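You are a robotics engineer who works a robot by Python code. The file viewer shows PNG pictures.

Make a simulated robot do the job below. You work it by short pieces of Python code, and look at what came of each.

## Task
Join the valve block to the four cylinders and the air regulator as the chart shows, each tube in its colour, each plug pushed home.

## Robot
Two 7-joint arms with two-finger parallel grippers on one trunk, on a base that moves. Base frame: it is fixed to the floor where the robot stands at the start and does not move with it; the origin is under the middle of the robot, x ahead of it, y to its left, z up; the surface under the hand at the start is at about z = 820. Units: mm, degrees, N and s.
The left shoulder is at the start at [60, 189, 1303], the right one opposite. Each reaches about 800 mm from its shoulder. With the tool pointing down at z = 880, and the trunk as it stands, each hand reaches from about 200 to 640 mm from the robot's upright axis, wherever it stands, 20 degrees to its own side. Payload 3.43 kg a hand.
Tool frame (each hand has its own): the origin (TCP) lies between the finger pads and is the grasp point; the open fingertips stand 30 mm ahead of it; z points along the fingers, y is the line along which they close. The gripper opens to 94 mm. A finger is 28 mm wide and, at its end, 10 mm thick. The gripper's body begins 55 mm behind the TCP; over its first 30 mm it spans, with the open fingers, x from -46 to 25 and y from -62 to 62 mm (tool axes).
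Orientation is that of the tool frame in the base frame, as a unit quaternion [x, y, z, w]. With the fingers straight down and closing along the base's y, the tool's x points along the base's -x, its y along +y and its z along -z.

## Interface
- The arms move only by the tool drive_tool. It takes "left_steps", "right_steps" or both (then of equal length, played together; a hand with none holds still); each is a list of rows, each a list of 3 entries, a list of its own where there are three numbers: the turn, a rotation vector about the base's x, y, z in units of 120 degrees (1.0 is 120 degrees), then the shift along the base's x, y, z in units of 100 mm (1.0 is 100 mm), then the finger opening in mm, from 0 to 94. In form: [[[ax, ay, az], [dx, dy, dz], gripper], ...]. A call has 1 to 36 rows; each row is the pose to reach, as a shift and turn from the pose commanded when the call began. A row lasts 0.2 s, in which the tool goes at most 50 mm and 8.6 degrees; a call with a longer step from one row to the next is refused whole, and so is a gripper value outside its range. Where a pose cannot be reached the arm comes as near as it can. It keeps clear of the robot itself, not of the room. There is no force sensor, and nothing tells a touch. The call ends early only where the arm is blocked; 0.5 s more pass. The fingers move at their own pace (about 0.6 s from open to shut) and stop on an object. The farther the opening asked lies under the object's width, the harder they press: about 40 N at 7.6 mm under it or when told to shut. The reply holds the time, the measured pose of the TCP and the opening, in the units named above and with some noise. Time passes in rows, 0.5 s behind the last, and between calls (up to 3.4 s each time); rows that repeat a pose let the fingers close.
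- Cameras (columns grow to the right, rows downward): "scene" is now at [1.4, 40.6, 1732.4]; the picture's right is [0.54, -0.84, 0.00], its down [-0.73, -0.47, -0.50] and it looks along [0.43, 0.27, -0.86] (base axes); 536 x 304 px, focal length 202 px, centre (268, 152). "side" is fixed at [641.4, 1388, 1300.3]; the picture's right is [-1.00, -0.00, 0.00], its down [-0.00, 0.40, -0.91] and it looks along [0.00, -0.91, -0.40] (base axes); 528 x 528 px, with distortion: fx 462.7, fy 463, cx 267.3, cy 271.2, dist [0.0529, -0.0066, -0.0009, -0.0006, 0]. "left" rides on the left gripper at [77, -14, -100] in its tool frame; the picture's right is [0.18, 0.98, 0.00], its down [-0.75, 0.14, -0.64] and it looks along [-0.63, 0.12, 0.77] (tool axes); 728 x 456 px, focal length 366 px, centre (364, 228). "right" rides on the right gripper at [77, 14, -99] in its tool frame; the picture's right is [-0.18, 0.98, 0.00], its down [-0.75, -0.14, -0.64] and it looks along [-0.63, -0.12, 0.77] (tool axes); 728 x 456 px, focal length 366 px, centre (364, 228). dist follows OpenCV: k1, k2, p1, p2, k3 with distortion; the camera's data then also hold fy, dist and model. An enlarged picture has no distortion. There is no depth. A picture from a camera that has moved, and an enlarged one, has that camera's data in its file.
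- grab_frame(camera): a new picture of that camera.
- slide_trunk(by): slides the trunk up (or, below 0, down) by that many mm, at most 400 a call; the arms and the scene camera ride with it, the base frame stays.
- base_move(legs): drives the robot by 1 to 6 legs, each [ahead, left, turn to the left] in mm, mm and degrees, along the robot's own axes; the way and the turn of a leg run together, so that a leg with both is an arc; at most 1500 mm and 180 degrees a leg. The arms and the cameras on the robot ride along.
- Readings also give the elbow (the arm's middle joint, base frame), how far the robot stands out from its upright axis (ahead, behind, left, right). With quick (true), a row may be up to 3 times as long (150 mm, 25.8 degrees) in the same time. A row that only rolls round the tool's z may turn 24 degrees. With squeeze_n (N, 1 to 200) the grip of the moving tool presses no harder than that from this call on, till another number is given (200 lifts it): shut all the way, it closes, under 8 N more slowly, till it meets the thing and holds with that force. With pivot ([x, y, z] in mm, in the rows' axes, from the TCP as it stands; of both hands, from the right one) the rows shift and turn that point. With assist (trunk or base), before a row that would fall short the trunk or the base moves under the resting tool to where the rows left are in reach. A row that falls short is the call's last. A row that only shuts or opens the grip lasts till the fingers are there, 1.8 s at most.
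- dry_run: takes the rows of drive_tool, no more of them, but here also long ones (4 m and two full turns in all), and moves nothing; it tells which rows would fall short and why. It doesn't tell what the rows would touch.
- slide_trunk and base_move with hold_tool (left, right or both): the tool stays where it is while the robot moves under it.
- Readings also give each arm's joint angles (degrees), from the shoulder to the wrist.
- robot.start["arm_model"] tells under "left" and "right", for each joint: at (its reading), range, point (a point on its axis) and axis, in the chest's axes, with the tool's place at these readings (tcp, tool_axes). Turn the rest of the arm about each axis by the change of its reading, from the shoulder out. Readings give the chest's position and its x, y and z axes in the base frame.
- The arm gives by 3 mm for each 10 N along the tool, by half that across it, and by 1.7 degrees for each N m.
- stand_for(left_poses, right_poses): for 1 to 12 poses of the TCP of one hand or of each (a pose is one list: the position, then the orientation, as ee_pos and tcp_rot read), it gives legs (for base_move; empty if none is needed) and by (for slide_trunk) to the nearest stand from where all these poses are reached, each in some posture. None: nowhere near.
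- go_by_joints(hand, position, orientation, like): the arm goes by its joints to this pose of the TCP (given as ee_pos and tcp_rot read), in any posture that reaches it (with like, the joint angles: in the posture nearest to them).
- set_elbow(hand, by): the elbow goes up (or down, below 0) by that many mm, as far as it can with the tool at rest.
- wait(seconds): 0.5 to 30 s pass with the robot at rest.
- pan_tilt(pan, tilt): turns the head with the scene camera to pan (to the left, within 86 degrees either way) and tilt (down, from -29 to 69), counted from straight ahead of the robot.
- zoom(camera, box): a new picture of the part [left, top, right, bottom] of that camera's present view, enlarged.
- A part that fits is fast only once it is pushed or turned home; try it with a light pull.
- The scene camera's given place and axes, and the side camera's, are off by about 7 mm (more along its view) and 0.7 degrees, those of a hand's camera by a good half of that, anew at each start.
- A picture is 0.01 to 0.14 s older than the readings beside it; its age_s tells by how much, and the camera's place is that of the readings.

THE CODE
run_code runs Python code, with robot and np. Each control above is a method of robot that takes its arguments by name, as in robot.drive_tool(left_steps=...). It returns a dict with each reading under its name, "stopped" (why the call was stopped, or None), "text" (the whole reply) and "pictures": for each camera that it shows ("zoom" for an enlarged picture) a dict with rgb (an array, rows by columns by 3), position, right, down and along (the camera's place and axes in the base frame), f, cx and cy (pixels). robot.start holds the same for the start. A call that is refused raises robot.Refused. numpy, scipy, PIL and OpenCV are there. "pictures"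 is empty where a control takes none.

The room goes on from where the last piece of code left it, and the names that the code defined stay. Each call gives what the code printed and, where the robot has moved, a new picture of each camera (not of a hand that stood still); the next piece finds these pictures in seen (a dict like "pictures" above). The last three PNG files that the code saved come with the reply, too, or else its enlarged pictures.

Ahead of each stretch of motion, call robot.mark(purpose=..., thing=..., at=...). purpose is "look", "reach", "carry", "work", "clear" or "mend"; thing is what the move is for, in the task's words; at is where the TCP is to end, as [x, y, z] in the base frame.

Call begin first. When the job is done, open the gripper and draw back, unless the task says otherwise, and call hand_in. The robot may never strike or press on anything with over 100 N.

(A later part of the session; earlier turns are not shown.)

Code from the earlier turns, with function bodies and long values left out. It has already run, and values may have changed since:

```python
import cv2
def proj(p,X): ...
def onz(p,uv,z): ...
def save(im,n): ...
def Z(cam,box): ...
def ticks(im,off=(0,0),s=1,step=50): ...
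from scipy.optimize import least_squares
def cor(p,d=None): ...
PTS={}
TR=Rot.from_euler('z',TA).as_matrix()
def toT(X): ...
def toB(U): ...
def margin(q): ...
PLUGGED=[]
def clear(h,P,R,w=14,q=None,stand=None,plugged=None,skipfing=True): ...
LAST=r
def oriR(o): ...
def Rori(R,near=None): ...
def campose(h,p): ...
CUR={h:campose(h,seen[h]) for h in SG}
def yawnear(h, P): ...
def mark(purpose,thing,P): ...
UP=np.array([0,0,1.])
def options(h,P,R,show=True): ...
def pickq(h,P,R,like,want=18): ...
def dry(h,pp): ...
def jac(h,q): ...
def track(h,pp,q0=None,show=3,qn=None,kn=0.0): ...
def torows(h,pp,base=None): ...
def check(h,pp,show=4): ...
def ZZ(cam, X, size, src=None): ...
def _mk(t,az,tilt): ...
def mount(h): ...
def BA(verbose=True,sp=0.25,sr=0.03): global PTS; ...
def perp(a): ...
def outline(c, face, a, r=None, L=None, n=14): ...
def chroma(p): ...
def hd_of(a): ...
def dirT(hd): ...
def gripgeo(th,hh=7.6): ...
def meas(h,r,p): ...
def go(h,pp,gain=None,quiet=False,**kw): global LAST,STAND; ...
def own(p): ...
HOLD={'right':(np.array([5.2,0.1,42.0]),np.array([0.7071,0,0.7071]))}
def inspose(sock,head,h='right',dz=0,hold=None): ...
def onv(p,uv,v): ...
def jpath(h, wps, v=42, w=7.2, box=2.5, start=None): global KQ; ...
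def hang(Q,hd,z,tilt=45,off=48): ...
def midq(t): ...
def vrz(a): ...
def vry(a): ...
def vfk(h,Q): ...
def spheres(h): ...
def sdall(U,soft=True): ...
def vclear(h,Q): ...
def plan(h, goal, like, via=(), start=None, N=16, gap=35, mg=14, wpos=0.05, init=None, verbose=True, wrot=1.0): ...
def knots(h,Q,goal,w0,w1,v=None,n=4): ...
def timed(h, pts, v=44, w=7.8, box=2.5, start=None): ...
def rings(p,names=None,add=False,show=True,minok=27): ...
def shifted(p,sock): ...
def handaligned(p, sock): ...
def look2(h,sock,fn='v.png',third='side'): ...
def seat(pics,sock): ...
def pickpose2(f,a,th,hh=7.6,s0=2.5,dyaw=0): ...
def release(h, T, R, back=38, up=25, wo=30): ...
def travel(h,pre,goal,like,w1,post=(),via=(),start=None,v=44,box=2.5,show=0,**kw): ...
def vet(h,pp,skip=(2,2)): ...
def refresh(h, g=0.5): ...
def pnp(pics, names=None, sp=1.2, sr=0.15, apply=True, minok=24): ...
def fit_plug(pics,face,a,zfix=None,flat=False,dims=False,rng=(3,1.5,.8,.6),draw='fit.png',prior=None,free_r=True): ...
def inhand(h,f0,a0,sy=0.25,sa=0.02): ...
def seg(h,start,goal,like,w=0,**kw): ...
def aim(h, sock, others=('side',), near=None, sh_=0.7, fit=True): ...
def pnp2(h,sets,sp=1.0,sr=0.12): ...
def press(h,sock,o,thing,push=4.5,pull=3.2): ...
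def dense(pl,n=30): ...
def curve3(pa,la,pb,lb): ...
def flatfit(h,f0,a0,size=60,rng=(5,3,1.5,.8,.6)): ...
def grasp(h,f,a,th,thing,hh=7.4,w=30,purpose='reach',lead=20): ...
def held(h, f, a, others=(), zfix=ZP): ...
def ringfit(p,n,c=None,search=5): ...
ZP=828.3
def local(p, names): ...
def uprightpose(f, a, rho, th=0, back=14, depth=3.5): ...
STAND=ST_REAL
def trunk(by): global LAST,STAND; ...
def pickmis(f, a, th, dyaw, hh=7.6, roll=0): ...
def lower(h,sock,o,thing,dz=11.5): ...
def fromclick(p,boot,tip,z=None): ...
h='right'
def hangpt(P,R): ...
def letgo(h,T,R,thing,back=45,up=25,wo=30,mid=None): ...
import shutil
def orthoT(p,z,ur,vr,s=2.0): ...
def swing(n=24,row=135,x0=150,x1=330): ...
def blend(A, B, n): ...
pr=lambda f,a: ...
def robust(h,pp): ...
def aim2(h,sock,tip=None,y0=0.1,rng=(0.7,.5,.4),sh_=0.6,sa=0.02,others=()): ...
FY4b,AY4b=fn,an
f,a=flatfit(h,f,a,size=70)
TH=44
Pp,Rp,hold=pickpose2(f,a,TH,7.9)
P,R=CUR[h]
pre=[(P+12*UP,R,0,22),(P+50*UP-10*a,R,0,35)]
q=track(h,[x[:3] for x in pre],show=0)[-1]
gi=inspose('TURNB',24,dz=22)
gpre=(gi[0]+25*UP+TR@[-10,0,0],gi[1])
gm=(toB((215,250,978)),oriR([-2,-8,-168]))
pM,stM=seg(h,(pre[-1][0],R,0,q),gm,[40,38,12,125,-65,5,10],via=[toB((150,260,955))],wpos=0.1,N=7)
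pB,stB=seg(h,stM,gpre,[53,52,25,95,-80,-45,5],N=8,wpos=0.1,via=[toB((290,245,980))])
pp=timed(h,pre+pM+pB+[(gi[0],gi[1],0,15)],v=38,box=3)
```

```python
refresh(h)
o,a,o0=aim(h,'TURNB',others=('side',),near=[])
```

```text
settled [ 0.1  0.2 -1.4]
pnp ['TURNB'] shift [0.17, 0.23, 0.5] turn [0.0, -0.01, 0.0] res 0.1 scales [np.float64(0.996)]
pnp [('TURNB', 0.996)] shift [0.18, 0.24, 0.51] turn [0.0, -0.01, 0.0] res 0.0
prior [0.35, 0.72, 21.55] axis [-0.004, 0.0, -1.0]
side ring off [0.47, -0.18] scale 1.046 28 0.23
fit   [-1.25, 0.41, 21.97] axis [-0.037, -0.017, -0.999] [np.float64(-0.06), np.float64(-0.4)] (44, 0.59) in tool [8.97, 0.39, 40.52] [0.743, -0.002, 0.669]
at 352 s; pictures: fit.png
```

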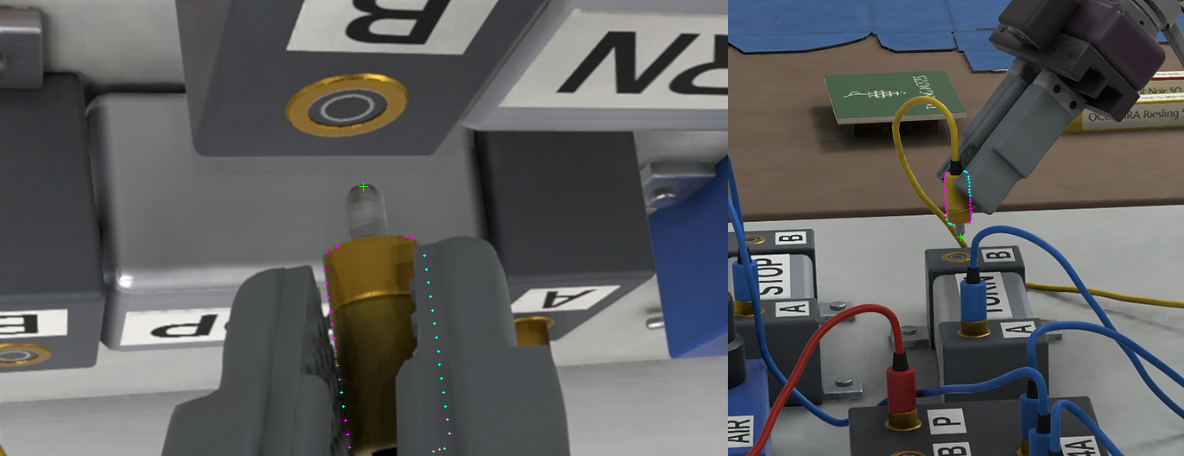

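```python
zq=ZZ('side',PTS['TURNB']+18*UP,60); c=cor(zq); k=8
x0,y0=np.round(proj(c,PTS['TURNB']+22*UP)).astype(int)-48
im=cv2.resize(zq['rgb'][y0:y0+96,x0:x0+96],None,fx=k,fy=k,interpolation=cv2.INTER_CUBIC)
for z in (0,12,22,36,50):
    uv=(proj(c,PTS['TURNB']+z*UP)-[x0,y0]+0.5)*k; cv2.drawMarker(im,tuple(uv.round().astype(int).tolist()),(255,0,255),0,10,1)
print('px/mm',np.linalg.norm(proj(c,PTS['TURNB']+TR@[1,0,0])-proj(c,PTS['TURNB']))*k)
save(ticks(im),'d1.png')
```

```text
px/mm 15.895328870147575
at 352 s; pictures: d1.png
```

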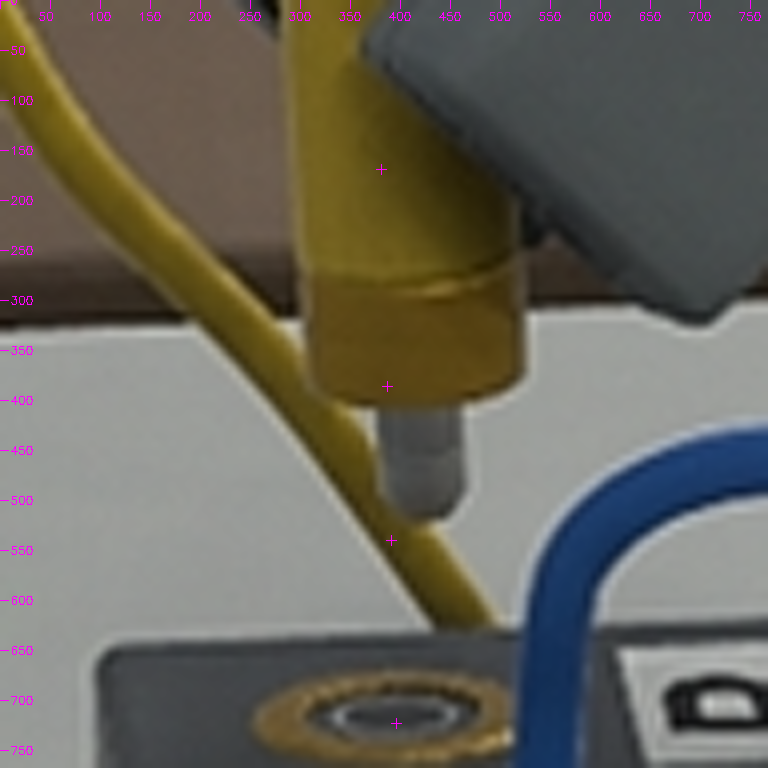

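```python
o=TR@np.array([-2.1,-0.3,22.1])
T,Rr,ok=press(h,'TURNB',o,'yellow tube plug',pull=2.6); print(ok)
```

```text
t 353.8 at [357.8 243.9 900.9] err [-0.9 -0.9  3.8] [0.2, -1.08, 0.07] grip 12.2 q [ 53.  46.  45.  79. -86. -45.  13.] chest z 1236.7 []
pressed: hand is [-0.9 -0.9 -0.7] from the seat
t 354.5 at [357.8 243.9 908. ] err [-1.  -0.3 -2.6] [-0.0, -0.0, 0.02] grip 12.2 q [ 53.  46.  45.  80. -86. -44.  13.] chest z 1235.3 []
True
at 355 s; pictures: scene, right, side
```

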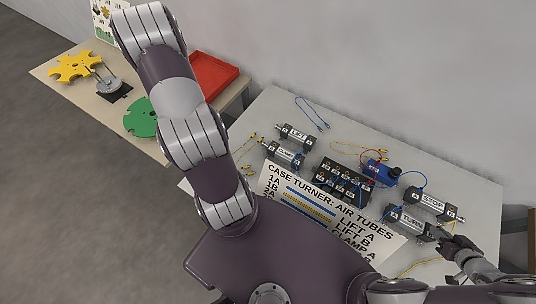

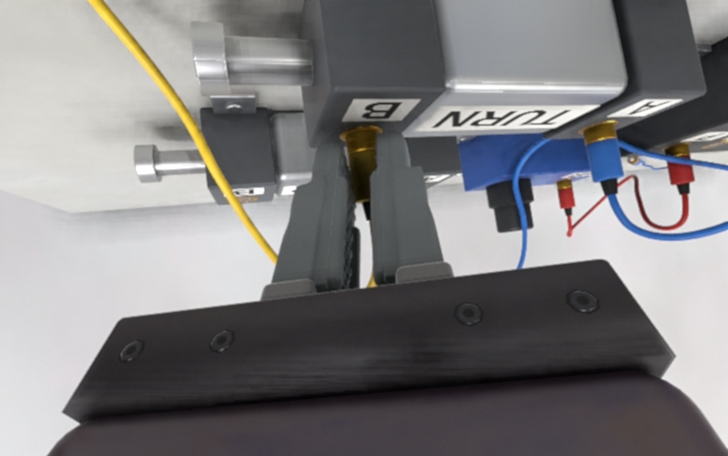

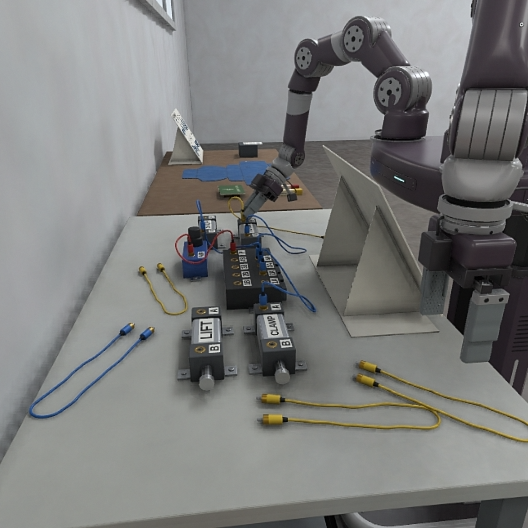

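```python
look2(h,'TURNB')
zd=dict(Z('side',[215,180,335,300]),cam='side'); save(cv2.resize(zd['rgb'],None,fx=1.7,fy=1.7,interpolation=cv2.INTER_CUBIC),'d1.png')
```

```text
at 355 s; pictures: v.png, d1.png
```

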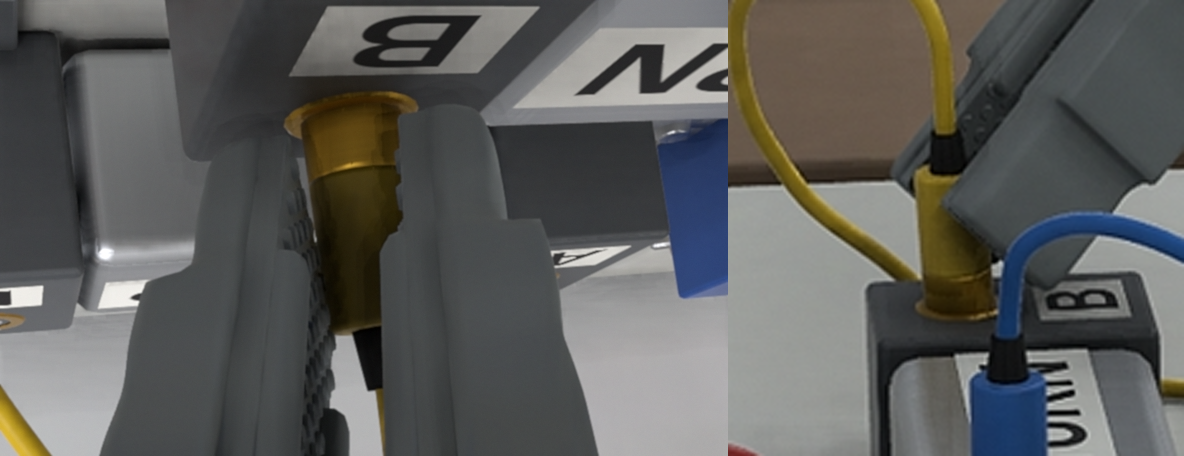

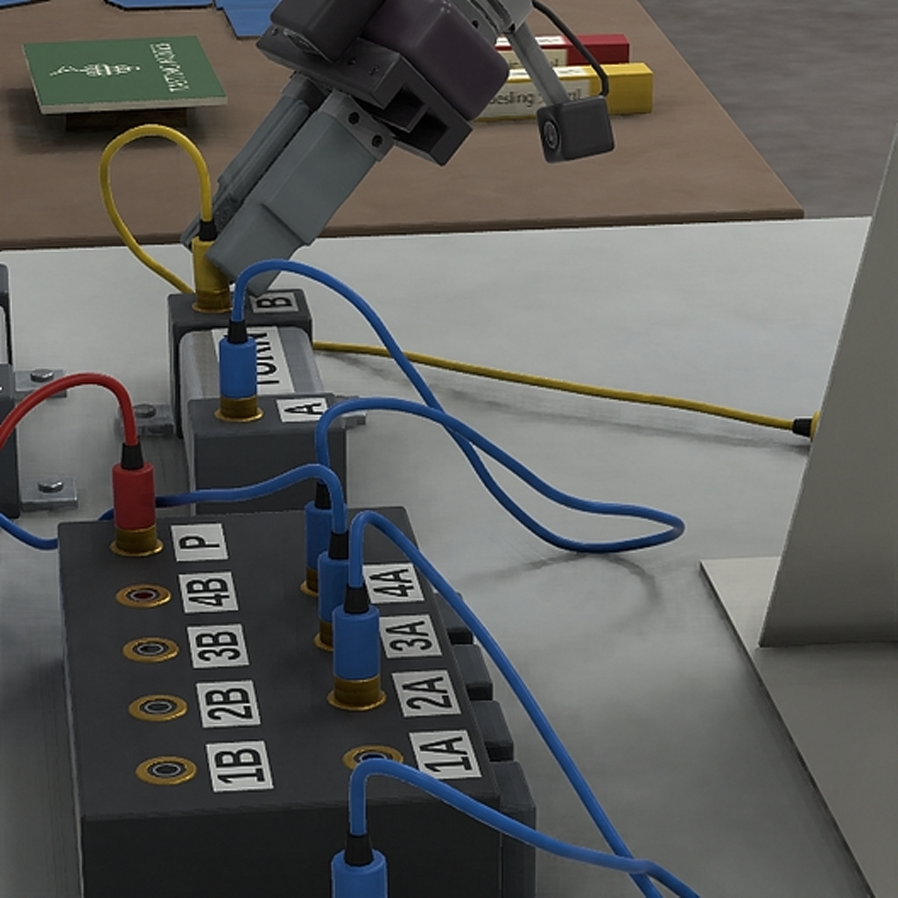

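```python
PLUGGED.append('TURNB')
zq=local(dict(Z('side',[290,215,334,259]),cam='side'),[]); save(ticks(zq['rgb']),'d1.png')
b=onz(cor(zd),(793/1.7,425/1.7),ZP); b2=onz(cor(zd),(740/1.7,416/1.7),827); print(toT(b),toT(b2),hd_of(b-b2))
r=letgo(h,T,Rr,'yellow tube plug in TURN B',back=45,up=15,wo=28)
```

```text
[149.8 307.2 828.3] [167.8 290.3 827. ] 136.9704199321664
DRY: every row is in reach
t 356.4 at [328.5 230.1 951. ] err [ 0.2 -2.3 -2.5] [0.24, -0.28, -0.0] grip 27.7 q [ 58.  38.  44.  87. -93. -46.  16.] chest z 1235.6 []
at 356 s; pictures: scene, right, side, d1.png
```

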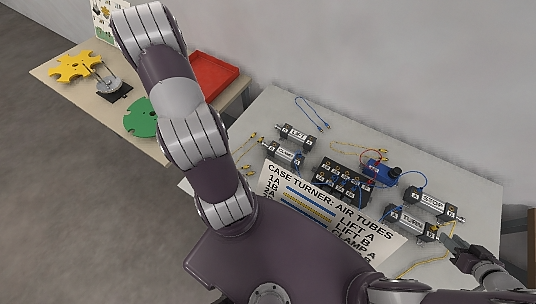

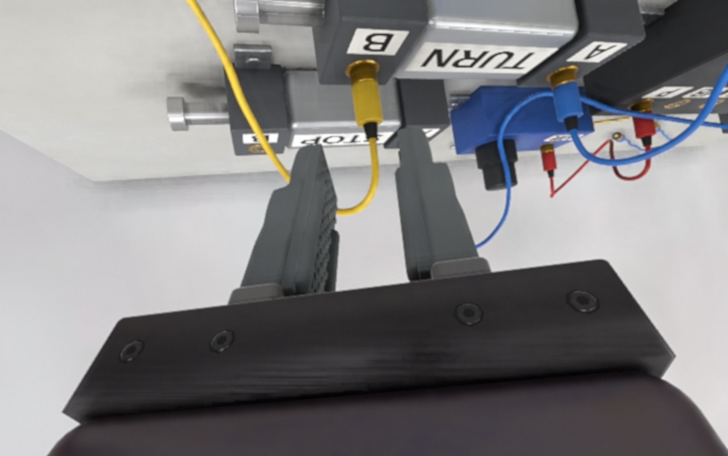

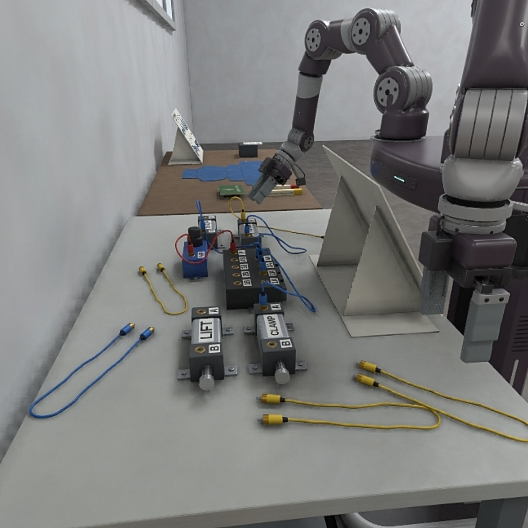

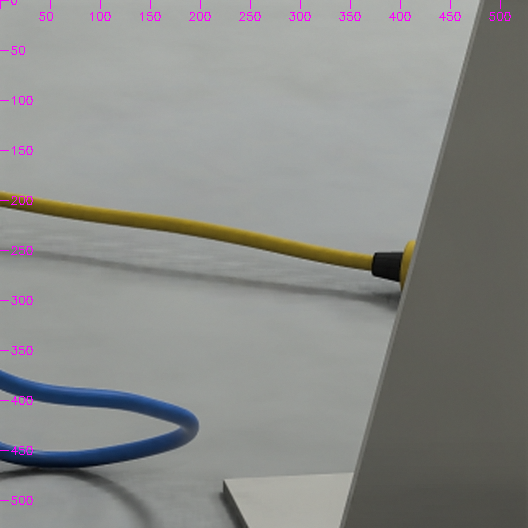

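```python
A4=dirT(158); F4=toB((150,307,ZP))+36*A4
Pp,Rp,hold=pickpose2(F4,A4,44,8); hov=(Pp+38*UP,Rp)
gm=(toB((235,255,975)),oriR([-2,-10,-166]))
P,R=CUR[h]; q=np.array(LAST['right_joint angles'])
pM,stM=seg(h,(P,R,28,q),gm,[40,30,25,118,-68,5,10],w=28,N=7)
pB,stB=seg(h,stM,(hov[0]+25*UP,Rp),[38,55,15,110,-25,40,3],w=28,N=7)
pp=timed(h,pM+pB+[(hov[0],Rp,28,22)],v=42,box=3)
check(h,pp,show=3)
if vet(h,pp) and robust(h,pp):
    mark('reach','free plug of the yellow tube from TURN B',hov[0]); r=go(h,pp,gain=0.8)
```

```text
plan cost 100 end q [ 37.  26.  29. 118. -72.  10.  21.] margin 29.0 clear 34.0
plan cost 123 end q [ 38.  59.  13. 106. -15.  46.  -1.] margin 9.0 clear 66.0
0 [325. 230. 950.] [  41.   18. -157.] [ 58.  37.  44.  88. -92. -44.  16.] ('fing', (33, 'pTURNB'))
3 [294. 233. 948.] [  27.    8. -161.] [ 53.  29.  44.  97. -90. -26.  20.] ('fing', (53, 'pTURNB'))
6 [259. 246. 962.] [   8.   -4. -164.] [ 43.  26.  35. 111. -90.  -3.  32.] ('fing', (88, 'turn'))
9 [214. 259. 958.] [ -10.   -9. -173.] [ 35.  45.   4. 129. -71.  14.  28.] ('body', (110, 'chart'))
12 [174. 276. 931.] [-28.  -2. 173.] [ 35.  58.  -3. 126. -38.  28.  11.] ('body', (101, 'chart'))
15 [151. 302. 912.] [-39.  13. 161.] [ 37.  68.  -5. 117. -19.  41.   1.] ('body', (88, 'chart'))
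18 [148. 308. 890.] [-41.  16. 158.] [ 38.  73.  -5. 113. -16.  43.   0.] ('body', (79, 'table'))
rows 19 min margin 12 worst (33, 0, ('fing', (33, 'pTURNB')))
rows 19 end q [ 38.  73.  -5. 113. -16.  43.   0.] margin 12.0 clear 36.0 row 2 sphere 0
DRY: every row is in reach
[([-16.0, 43.0, 0.0], 0.91, 12), ([-15.0, 45.0, -1.0], 0.9, 10), ([-14.0, 51.0, -2.0], 0.89, 15)]
t 360.6 at [149.1 308.2 890. ] err [1.5 0.4 0.1] [0.06, -0.06, 0.14] grip 27.7 q [ 38.  70.   2. 109. -16.  43.   0.] chest z 1235.7 []
at 361 s; pictures: scene, right, side
```

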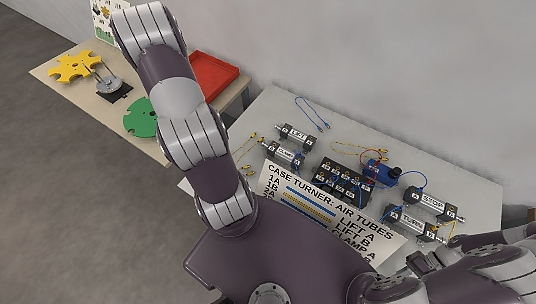

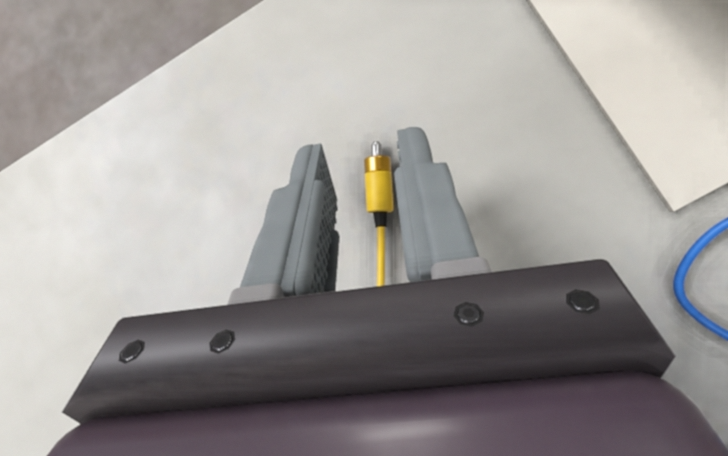

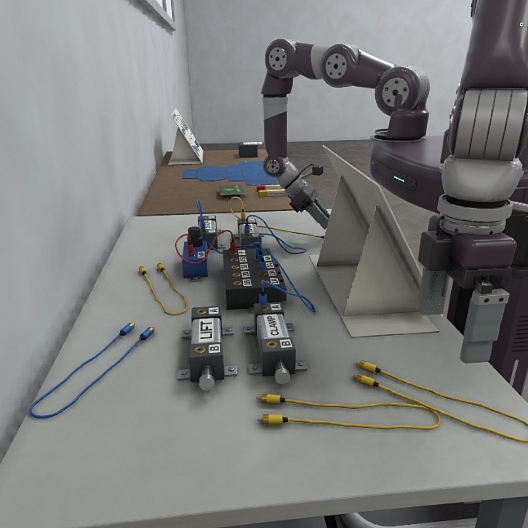

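```python
p=own(dict(refresh(h),cam=h))
f,a=fromclick(p,(381,226),(376,140)); f,a=flatfit(h,f,a)
if abs(hd_of(a)-156)<10 and np.linalg.norm(f-F4)<15:
    r=grasp(h,f,a,44,'free plug of the yellow tube from TURN B',hh=7.9,w=28)
```

```text
settled [ 0.3  0.1 -1.2]
click length 45.3 [150.2 308.1 828.3] 153.7
plug [118.5 323.8 828.3] 153.6 [np.float64(-0.1)] (40, 0.77)
{'fing': (90, 'chart'), 'body': (41, 'table'), 'cam': (96, 'chart'), 'wrist': (83, 'table')}
DRY: every row is in reach
t 362.2 at [148.8 309.1 851.8] err [ 0.1  0.7 -0.7] [-0.01, -0.11, 0.12] grip 12.4 q [ 39.  76.   2. 103. -13.  42.   1.] chest z 1235.6 []
C0 z 820.1
at 362 s; pictures: scene, right, side, fit.png
```

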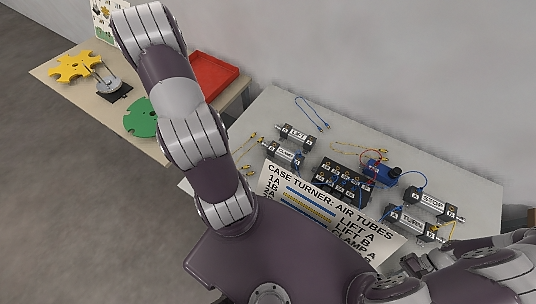

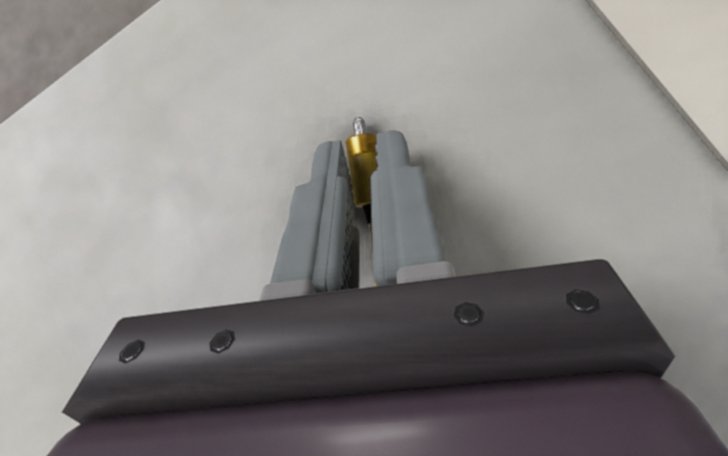

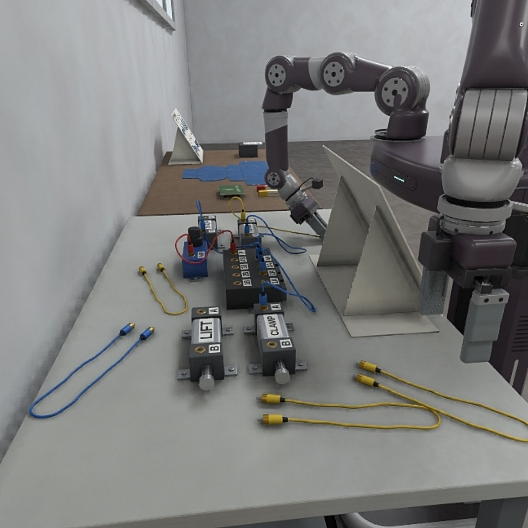

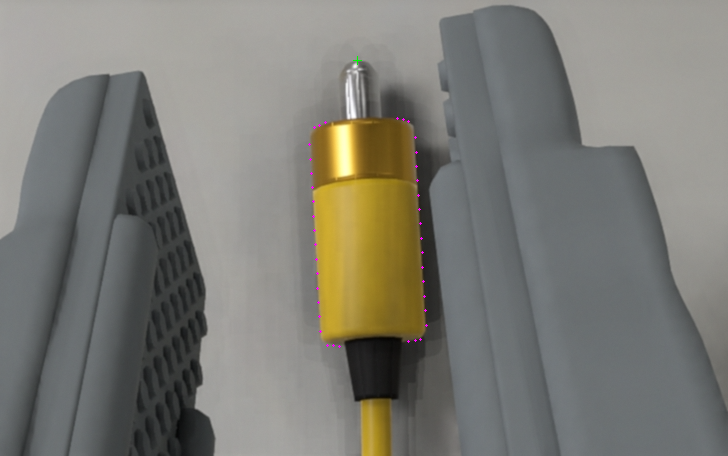

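```python
held(h,f,a)
for hd in (-100,-90,-80,-70):
    Pi,Ri=inspose('4B',hd,dz=0); op=options(h,Pi,Ri,show=False); k=max(op,key=lambda k:margin(op[k])); print(hd,op[k].round(),round(margin(op[k])),clear(h,Pi,Ri,28,op[k],STAND))
P,R=CUR[h]
pre=[(P+12*UP,R,0,22),(P+50*UP-12*a,R,0,35)]
q=track(h,[x[:3] for x in pre],show=0)[-1]
gi=inspose('4B',-86,dz=22); gpre=(gi[0]+28*UP+TR@[0,-4,0],gi[1])
pB,stB=seg(h,(pre[-1][0],R,0,q),gpre,[-28,62,8,85,135,-58,-20],via=[toB((250,290,1050)),toB((370,350,1130)),toB((415,490,1070))],wpos=0.2,N=22,init=[[30,30,5,125,0,30,5],[15,15,5,130,45,15,0],[-10,30,5,125,90,-20,-8]])
pp=timed(h,pre+pB+[(gi[0],gi[1],0,15)],v=38,box=3)
check(h,pp,show=2); okk=vet(h,pp) and robust(h,pp)
print([round(np.linalg.norm(x[0]+x[1]@(HOLD[h][0]-36*HOLD[h][1])-PTS['TURNB']-36*UP)) for x in pp])
```

```text
in tool [7.4, -0.24, 40.86] [0.72, -0.01, 0.694] planned [7.79, 0.0, 40.55] [np.float64(-0.11)] (24, 0.35)
-100 [-30.  85.  -3.  60. 145. -75. -29.] 19 {'fing': (4, 'block'), 'body': (21, 'p2A'), 'cam': (41, 'block'), 'wrist': (73, 'p2A'), 'arm': (86, 'chart')}
-90 [-32.  78.   4.  66. 139. -68. -29.] 25 {'fing': (4, 'block'), 'body': (14, 'p2A'), 'cam': (41, 'block'), 'wrist': (63, 'p2A'), 'arm': (105, 'chart')}
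-80 [-34.  73.   8.  73. 131. -60. -27.] 33 {'fing': (4, 'block'), 'body': (16, 'p2A'), 'cam': (41, 'block'), 'wrist': (54, 'p2A'), 'arm': (112, 'chart')}
-70 [-35.  63.  23.  72. 122. -55. -26.] 42 {'fing': (4, 'block'), 'body': (19, 'p3A'), 'cam': (41, 'block'), 'wrist': (49, 'p2A'), 'arm': (94, 'chart')}
plan cost 327 end q [-33.  71.  -3.  81. 136. -65. -29.] margin 11.0 clear 32.0
0 [149. 309. 856.] [-39.  19. 154.] [ 39.  76.   2. 104. -13.  43.   0.] ('body', (45, 'table'))
2 [160. 305. 893.] [-37.  20. 153.] [ 39.  69.   1. 108. -11.  44.  -1.] ('body', (84, 'table'))
4 [188. 299. 949.] [-26.  19. 148.] [ 41.  56.  -1. 117.  -3.  40.  -4.] ('cam', (97, 'chart'))
6 [220. 295. 999.] [-12.  16. 141.] [ 42.  44.  -2. 125.   7.  33.  -9.] ('cam', (89, 'chart'))
8 [ 255.  297. 1045.] [  1.  10. 136.] [ 40.  33.  -4. 132.  19.  26. -13.] ('cam', (86, 'chart'))
10 [ 303.  316. 1084.] [ 14.   3. 130.] [ 33.  24.  -4. 137.  37.  16. -17.] ('cam', (87, 'chart'))
12 [ 356.  350. 1112.] [ 24.  -6. 124.] [ 19.  18.  -1. 137.  57.   2. -20.] ('cam', (95, 'chart'))
14 [ 390.  407. 1104.] [ 26. -15. 118.] [  1.  27.  -8. 138.  78. -15. -20.] ('cam', (117, 'chart'))
16 [ 409.  471. 1073.] [ 22. -25. 111.] [-16.  38.  -9. 129. 101. -31. -22.] ('body', (130, 'chart'))
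18 [ 418.  527. 1028.] [ 15. -36. 104.] [-27.  54. -10. 112. 120. -47. -25.] ('fing', (84, 'pP'))
20 [421. 567. 975.] [  7. -44.  97.] [-32.  70. -11.  93. 132. -60. -28.] ('fing', (50, 'p4A'))
22 [420. 577. 936.] [  3. -46.  94.] [-33.  79. -12.  83. 136. -64. -28.] ('fing', (32, 'pP'))
24 [420. 578. 926.] [  3. -46.  94.] [-33.  80. -12.  82. 136. -64. -28.] ('fing', (26, 'block'))
rows 25 min margin 9 worst (26, 24, ('fing', (26, 'block')))
rows 25 end q [-33.  80. -12.  82. 136. -64. -28.] margin 9.0 clear 12.0 row 22 sphere 4
DRY: every row is in reach
[([136.0, -64.0, -28.0], 0.76, 12), ([137.0, -66.0, -30.0], 0.5, 33), ([-43.0, 55.0, 150.0], 0.46, 44)]
[245, 238, 224, 206, 189, 176, 168, 165, 166, 172, 181, 196, 212, 225, 235, 246, 258, 269, 282, 294, 302, 305, 304, 305, 305]
at 362 s; pictures: scene, side, fit.png
```

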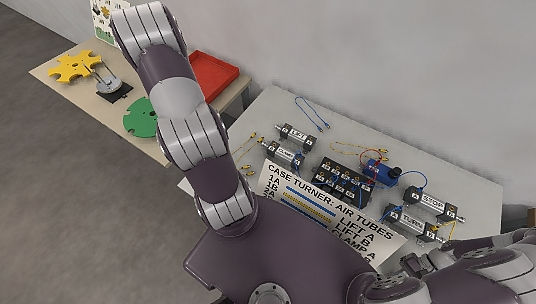

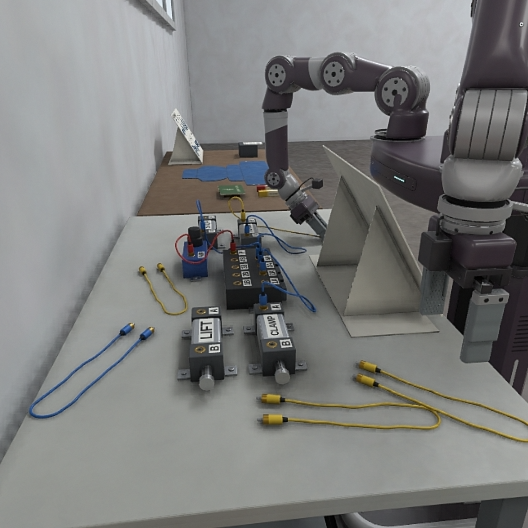

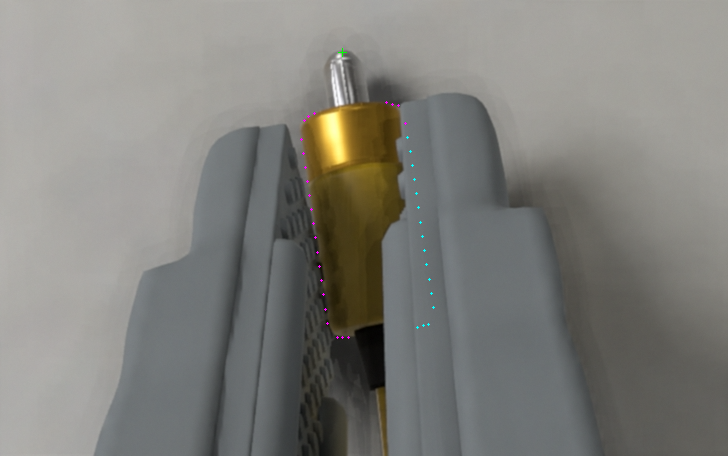

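```python
gtop=(toB((405,385,1225)),oriR([33,-12,112])); options(h,*gtop)
pT,stT=seg(h,(pre[-1][0],R,0,q),gtop,[10,5,5,125,40,10,15],via=[toB((240,270,1060)),toB((330,290,1200))],wpos=0.2,N=14)
pB,stB=seg(h,stT,gpre,[-33,68,0,82,136,-64,-28],via=[toB((420,510,1120))],wpos=0.15,N=12,init=[[-10,25,0,125,90,-20,-8]])
pp1=timed(h,pre+pT,v=40,box=3); pp2=timed(h,pB+[(gi[0],gi[1],0,15)],v=38,box=3,start=stT)
check(h,pp1+pp2,show=3); okk=vet(h,pp1+pp2); robust(h,pp1+pp2)
```

```text
(1, -1, 1) [  8.   4.   3. 125. -29.  15.  86.] psi 132 m 22 (189, 'chart')
   (-1, 1, -1) [  8.   4.   3. 125. 151. -15. -94.] psi 132 m 13 (189, 'chart')
plan cost 177 end q [  8.   0.   9. 122. -27.  16.  85.] margin 11.0 clear 76.0
plan cost 457 end q [-33.  71.  -3.  81. 136. -65. -29.] margin 20.0 clear 33.0
0 [149. 309. 856.] [-39.  19. 154.] [ 39.  76.   2. 104. -13.  43.   0.] ('body', (45, 'table'))
3 [172. 298. 923.] [-35.  17. 150.] [ 38.  63.   0. 112. -12.  43.   3.] ('body', (95, 'chart'))
6 [ 217.  280. 1012.] [-21.   6. 139.] [ 36.  43.  -3. 124. -12.  38.  17.] ('cam', (84, 'chart'))
9 [ 267.  276. 1100.] [ -6.  -6. 128.] [ 31.  26.  -8. 130. -14.  34.  33.] ('cam', (114, 'chart'))
12 [ 325.  296. 1181.] [ 12. -14. 119.] [ 23.  15. -12. 133. -18.  28.  53.] ('cam', (156, 'chart'))
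15 [ 390.  364. 1219.] [ 29. -14. 113.] [ 11.  12. -13. 134. -26.  18.  79.] ('body', (184, 'chart'))
18 [ 405.  389. 1222.] [ 32. -11. 112.] [  7.  13. -13. 133. -26.  15.  84.] ('body', (187, 'chart'))
21 [ 410.  448. 1176.] [ 27.   3. 109.] [  4.  19. -11. 131.  17.  15.  52.] ('body', (167, 'chart'))
24 [ 423.  514. 1097.] [ 29.  -3. 104.] [-10.  42. -26. 143. -97.   7. 172.] ('arm', (139, 'chart'))
27 [ 425.  545. 1029.] [ 22. -25. 100.] [-26.  57. -25. 126. -72.  34. 171.] ('fing', (85, 'pP'))
30 [424. 573. 969.] [  8. -43.  95.] [-32.  76. -22.  98. -48.  55. 154.] ('fing', (49, 'p4A'))
33 [420. 578. 929.] [  3. -46.  94.] [-33.  82. -16.  84. -44.  55. 152.] ('fing', (28, 'block'))
34 [420. 578. 926.] [  3. -46.  94.] [-33.  82. -15.  84. -44.  55. 152.] ('fing', (26, 'block'))
rows 35 min margin 0 worst (26, 34, ('fing', (26, 'block')))
rows 35 end q [-33.  82. -15.  84. -44.  55. 152.] margin 0.0 clear 7.0 row 32 sphere 4
DRY: right hand would fall short: row 31, 32, 33, 34, 35 (row 31: joint 6 at its end (1 is at the shoulder); short by 10.0 mm and 3.0 degrees; another posture of the arm reaches the last pose; with assist the robot looks for a place from which the rows are in reach)
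[([-44.0, 55.0, 152.0], 0.36, 120), ([-44.0, 55.0, 151.0], 0.25, 58), ([-43.0, 55.0, 150.0], 0.54, 38)]
at 362 s; pictures: scene, side
```

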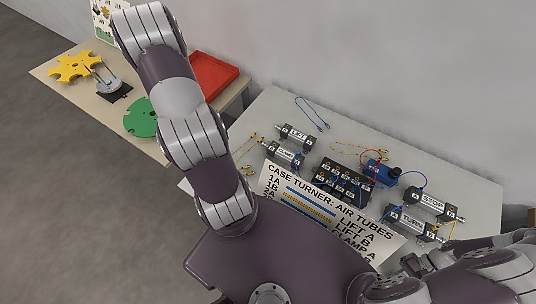

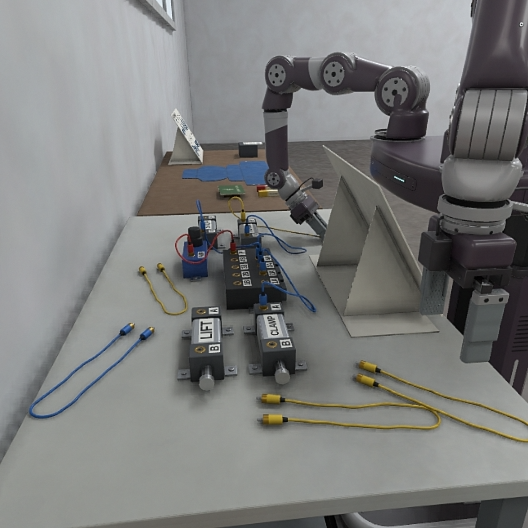

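```python
def poseq(h,q):
    P,R,_,_=vfk(h,np.array([q],float)); return P[0],R[0]
def topose(h,U,j5,j6,j7,j3=0,q0=(10,10,120)):
    s=least_squares(lambda x:poseq(h,[x[0],x[1],j3,x[2],j5,j6,j7])[0]-toB(U),q0); q=np.array([s.x[0],s.x[1],j3,s.x[2],j5,j6,j7]); P,R=poseq(h,q); print(toT(P).round(),Rori(R).round(),q.round()); return (P,R),q
gtop,qt=topose(h,(410,385,1222),62,12,-5)
pT,stT=seg(h,(pre[-1][0],R,0,q),gtop,qt,via=[toB((240,270,1060)),toB((330,290,1200))],wpos=0.2,N=14)
pB,stB=seg(h,stT,gpre,[-33,68,0,82,136,-64,-28],via=[toB((420,500,1130))],wpos=0.15,N=12,init=[[-10,25,0,125,95,-20,-12]])
pp1=timed(h,pre+pT,v=40,box=3); pp2=timed(h,pB+[(gi[0],gi[1],0,15)],v=38,box=3,start=stT)
check(h,pp1+pp2,show=3); okk=vet(h,pp1+pp2); robust(h,pp1+pp2)
```

```text
[ 410.  385. 1222.] [ 40.   0. 111.] [ 16.   6.   0. 130.  62.  12.  -5.]
plan cost 158 end q [ 16.  -4.  18. 120.  54.  13.   4.] margin 11.0 clear 76.0
plan cost 197 end q [-33.  67.   6.  76. 136. -65. -30.] margin 15.0 clear 33.0
0 [149. 309. 856.] [-39.  19. 154.] [ 39.  76.   2. 104. -13.  43.   0.] ('body', (45, 'table'))
3 [174. 298. 927.] [-33.  19. 150.] [ 40.  62.  -0. 113.  -9.  43.  -1.] ('body', (98, 'chart'))
6 [ 222.  279. 1023.] [-13.  15. 138.] [ 43.  41.  -4. 124.   4.  38.  -3.] ('cam', (106, 'chart'))
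9 [ 279.  278. 1121.] [  8.   8. 127.] [ 41.  24. -10. 131.  19.  35.  -4.] ('cam', (145, 'chart'))
12 [ 347.  313. 1197.] [ 27.   2. 118.] [ 33.  14. -13. 135.  37.  26.  -2.] ('cam', (173, 'chart'))
15 [ 406.  379. 1221.] [ 39.   0. 112.] [ 18.  12. -13. 136.  61.  13.  -6.] ('body', (184, 'chart'))
18 [ 414.  405. 1205.] [ 40.  -2. 110.] [ 11.  14. -11. 138.  82.   5. -20.] ('body', (175, 'chart'))
21 [ 421.  484. 1134.] [ 33. -15. 106.] [-13.  12.  17. 120.  91. -21. -10.] ('body', (146, 'chart'))
24 [ 421.  539. 1042.] [ 19. -33. 100.] [-28.  40.  11. 103. 118. -45. -20.] ('fing', (97, 'pP'))
27 [421. 575. 954.] [  5. -45.  95.] [-33.  67.   5.  78. 135. -64. -29.] ('fing', (39, 'p4A'))
30 [420. 578. 926.] [  3. -46.  94.] [-33.  72.   5.  73. 136. -65. -29.] ('fing', (26, 'block'))
rows 31 min margin 9 worst (26, 30, ('fing', (26, 'block')))
rows 31 end q [-33.  72.   5.  73. 136. -65. -29.] margin 9.0 clear 13.0 row 28 sphere 4
DRY: every row is in reach
[([136.0, -65.0, -29.0], 0.89, 14), ([137.0, -66.0, -30.0], 0.7, 20), ([138.0, -71.0, -34.0], 0.6, 26)]
at 362 s; pictures: scene, side
```

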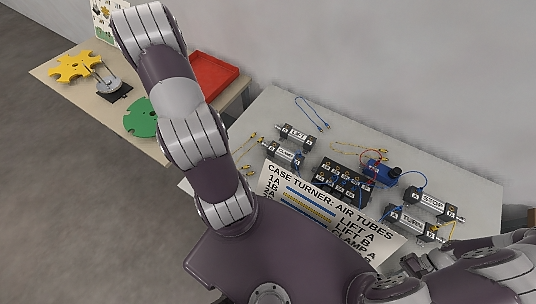

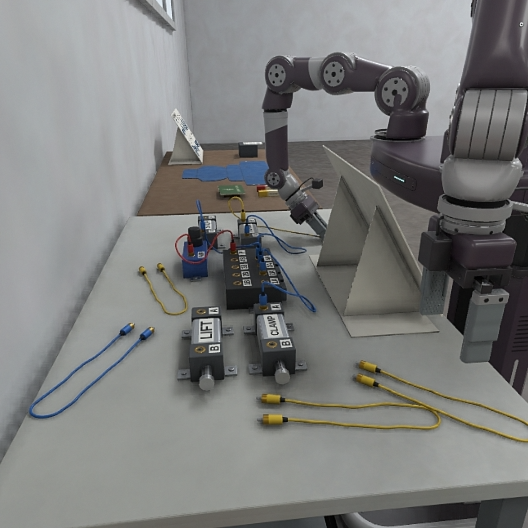

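```python
mark('carry','yellow tube plug to 4B',gtop[0]); r=go(h,pp1,gain=0.8)
zd=dict(Z('side',[160,80,330,250]),cam='side'); save(cv2.resize(zd['rgb'],None,fx=1.7,fy=1.7,interpolation=cv2.INTER_CUBIC),'d1.png')
```

```text
t 366.4 at [ 408.3  385.5 1221.3] err [-2.1  0.6 -0.9] [-0.04, 0.23, 0.21] grip 12.4 q [ 17.   9.  -6. 133.  64.  12.  -7.] chest z 1237.4 []
at 366 s; pictures: scene, right, side, d1.png
```

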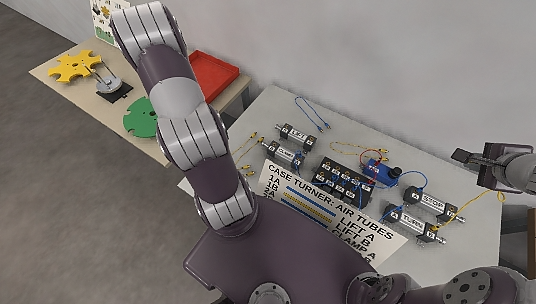

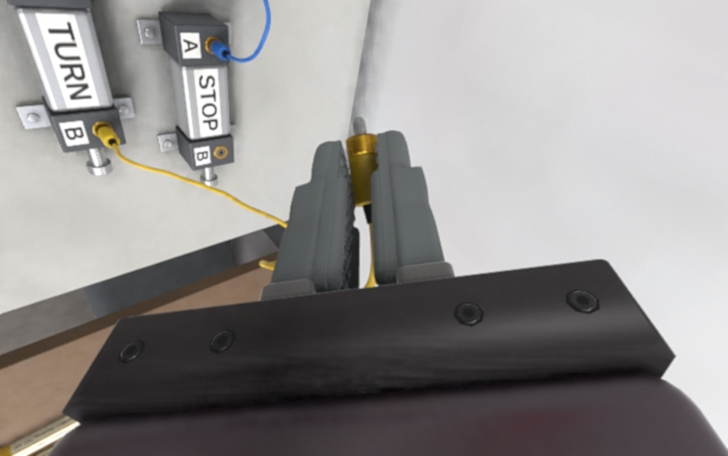

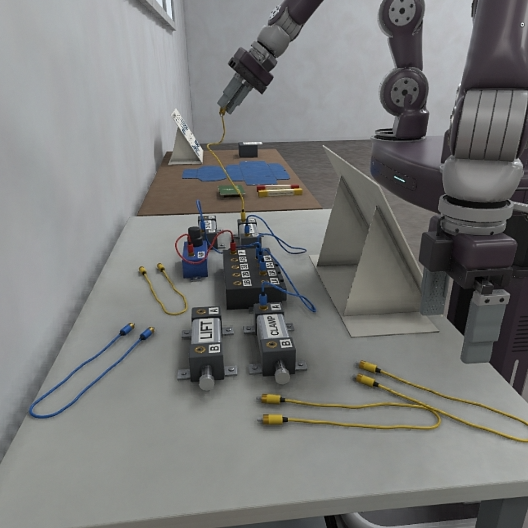

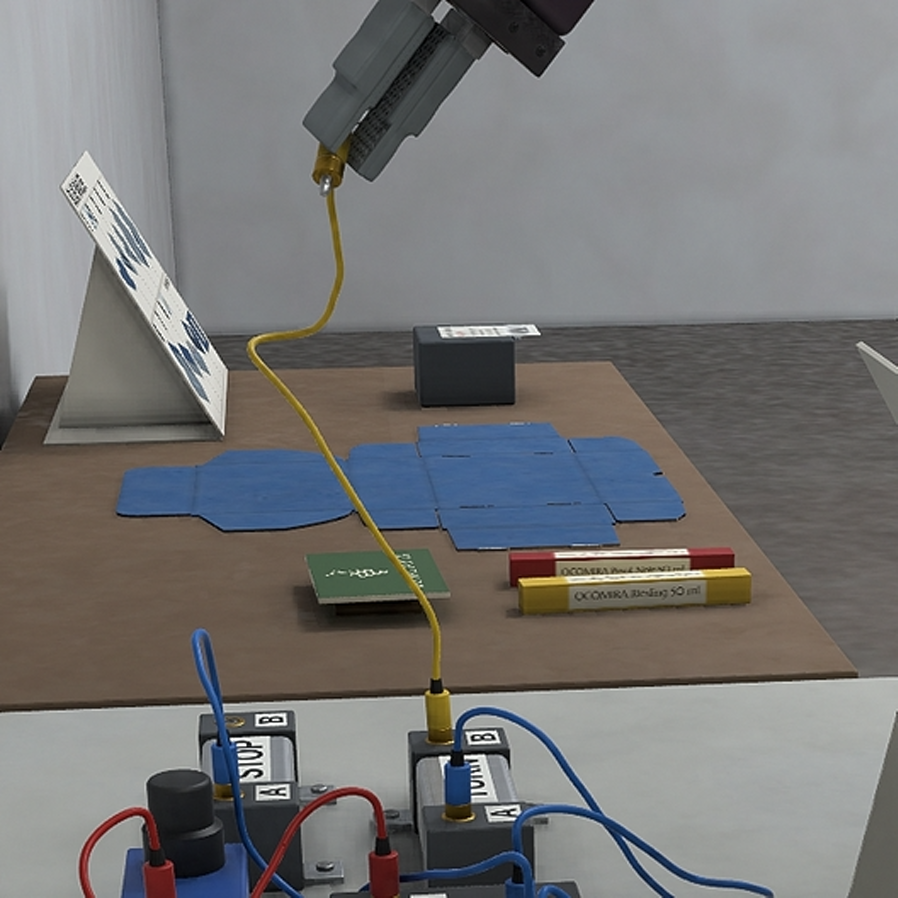

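```python
if vet(h,pp2):
    mark('carry','yellow tube plug to 4B',gi[0]); r=go(h,pp2,gain=0.8)
```

```text
rows 14 end q [-33.  66.  19.  63. 137. -66. -30.] margin 14.0 clear 13.0 row 11 sphere 4
DRY: every row is in reach
t 369.6 at [420.4 576.9 926.4] err [ 0.6 -1.5  0. ] [-0.13, -0.34, 0.01] grip 12.4 q [-33.  69.  11.  70. 136. -65. -28.] chest z 1236.5 []
at 370 s; pictures: scene, right, side
```

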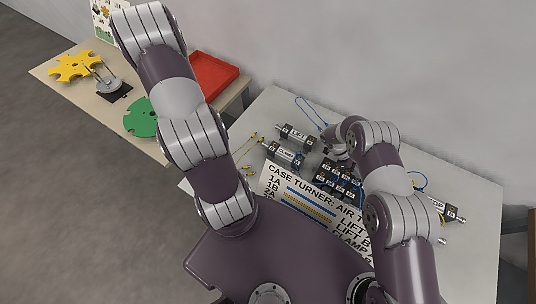

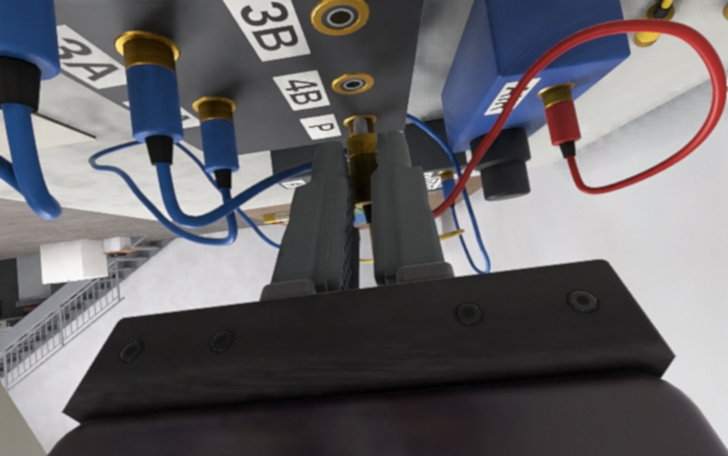

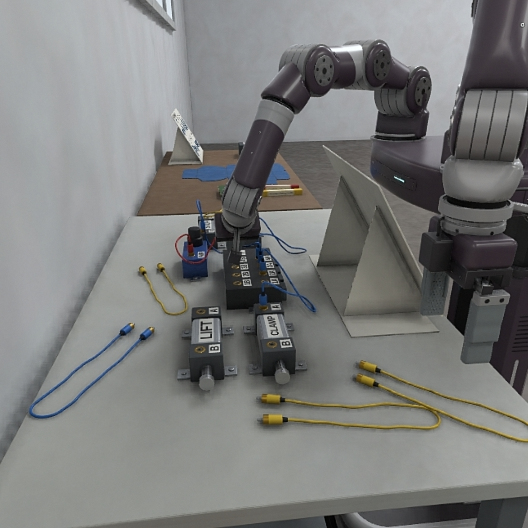

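```python
refresh(h)
HOLD[h]=(np.array([HOLD[h][0][0],0.1,HOLD[h][0][2]]),HOLD[h][1])
o,a,o0=aim(h,'4B',others=())
zd=dict(Z('side',[175,180,285,290]),cam='side'); save(cv2.resize(zd['rgb'],None,fx=1.7,fy=1.7,interpolation=cv2.INTER_CUBIC),'d1.png')
```

```text
settled [-0.6 -0.  -0.5]
pnp ['4B'] shift [-0.17, -0.58, 1.36] turn [-0.02, 0.0, -0.0] res 0.2 scales [np.float64(1.03)]
pnp [('4B', 1.03), ('3B', 1.013)] shift [-0.17, -0.61, 1.37] turn [-0.01, 0.0, 0.0] res 0.1
prior [0.79, -1.85, 23.46] axis [0.005, -0.002, -1.0]
fit   [0.71, -2.26, 23.45] axis [0.007, -0.006, -1.0] [np.float64(-0.14)] (20, 0.92) in tool [7.12, 0.0, 41.16] [0.718, 0.002, 0.696]
at 370 s; pictures: fit.png, d1.png
```

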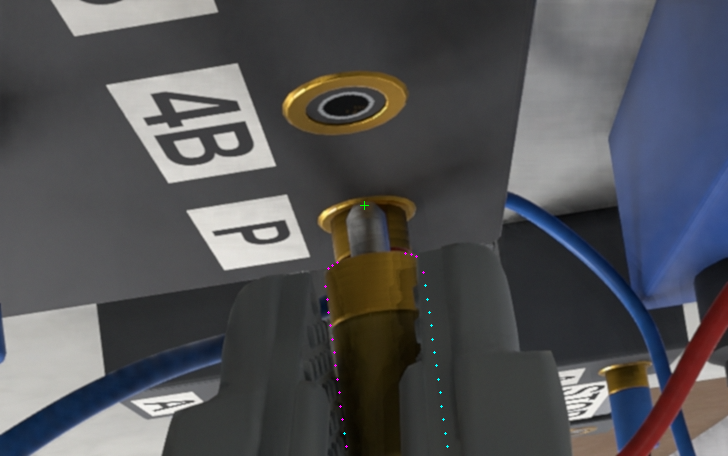

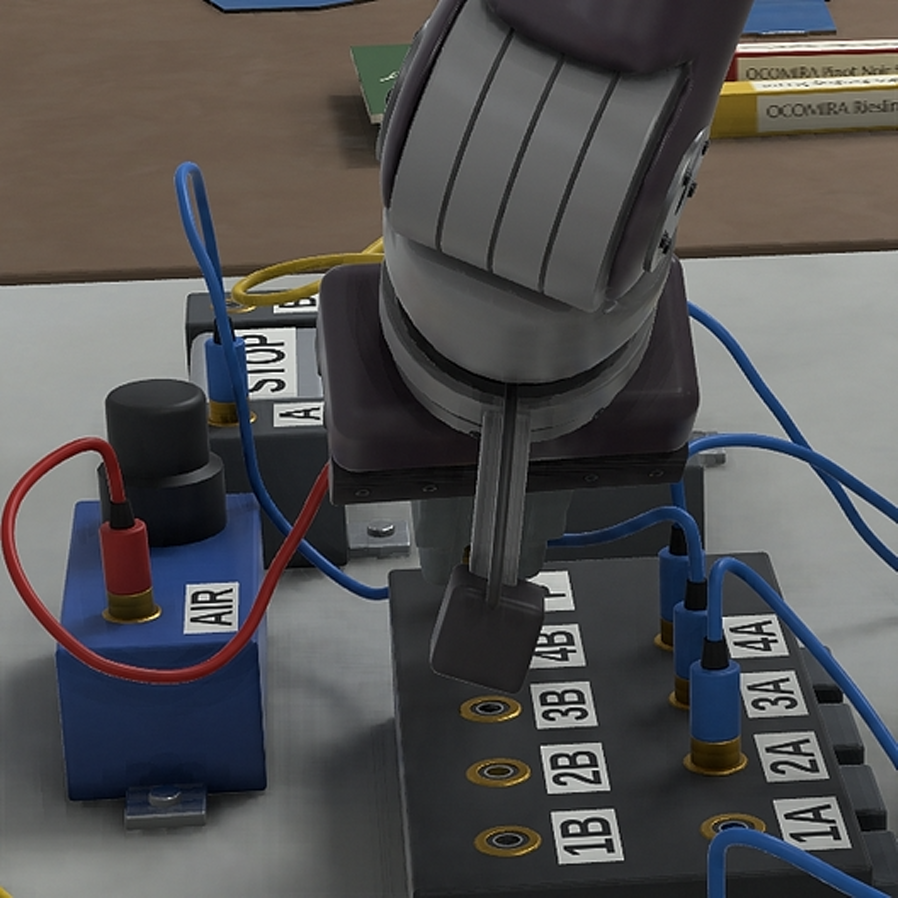

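```python
o=o+TR@[0,-0.15,0]
T,Rr,ok=press(h,'4B',o,'yellow tube plug',pull=2.6); print(ok)
```

```text
t 371.3 at [419.6 578.7 899.9] err [0.9 0.7 3.2] [-0.57, -0.05, -0.02] grip 12.4 q [-33.  74.  10.  66. 136. -65. -28.] chest z 1236.3 []
pressed: hand is [ 0.9  0.7 -1.3] from the seat
t 372.0 at [419.6 578.7 907. ] err [ 0.6  0.5 -2.7] [0.2, 0.13, -0.04] grip 12.4 q [-33.  73.  11.  67. 136. -64. -28.] chest z 1237.2 []
True
at 372 s; pictures: scene, right, side
```

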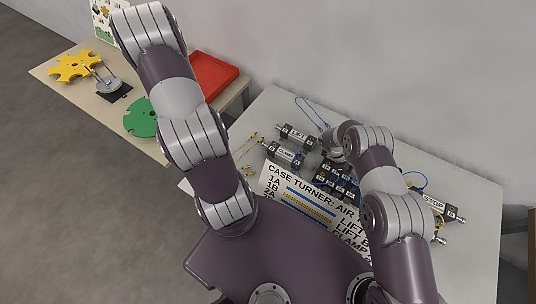

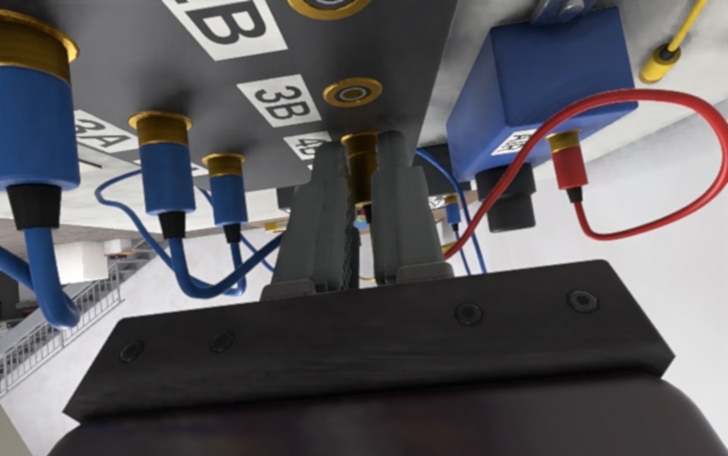

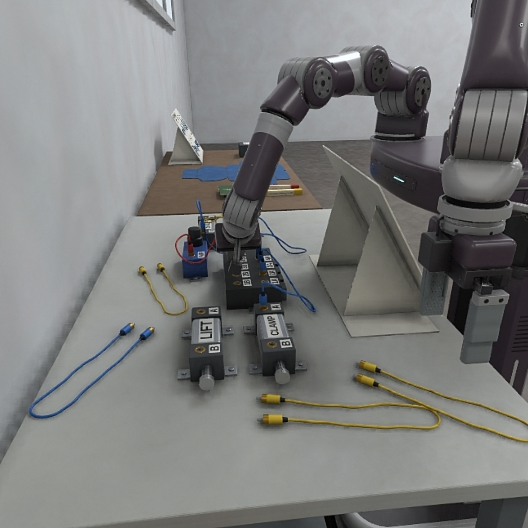

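```python
look2(h,'4B')
zd=local(dict(Z('side',[120,245,200,325]),cam='side'),[]); save(ticks(cv2.resize(zd['rgb'],None,fx=1.7,fy=1.7,interpolation=cv2.INTER_CUBIC),s=1.7),'d1.png')
```

```text
at 372 s; pictures: v.png, d1.png
```

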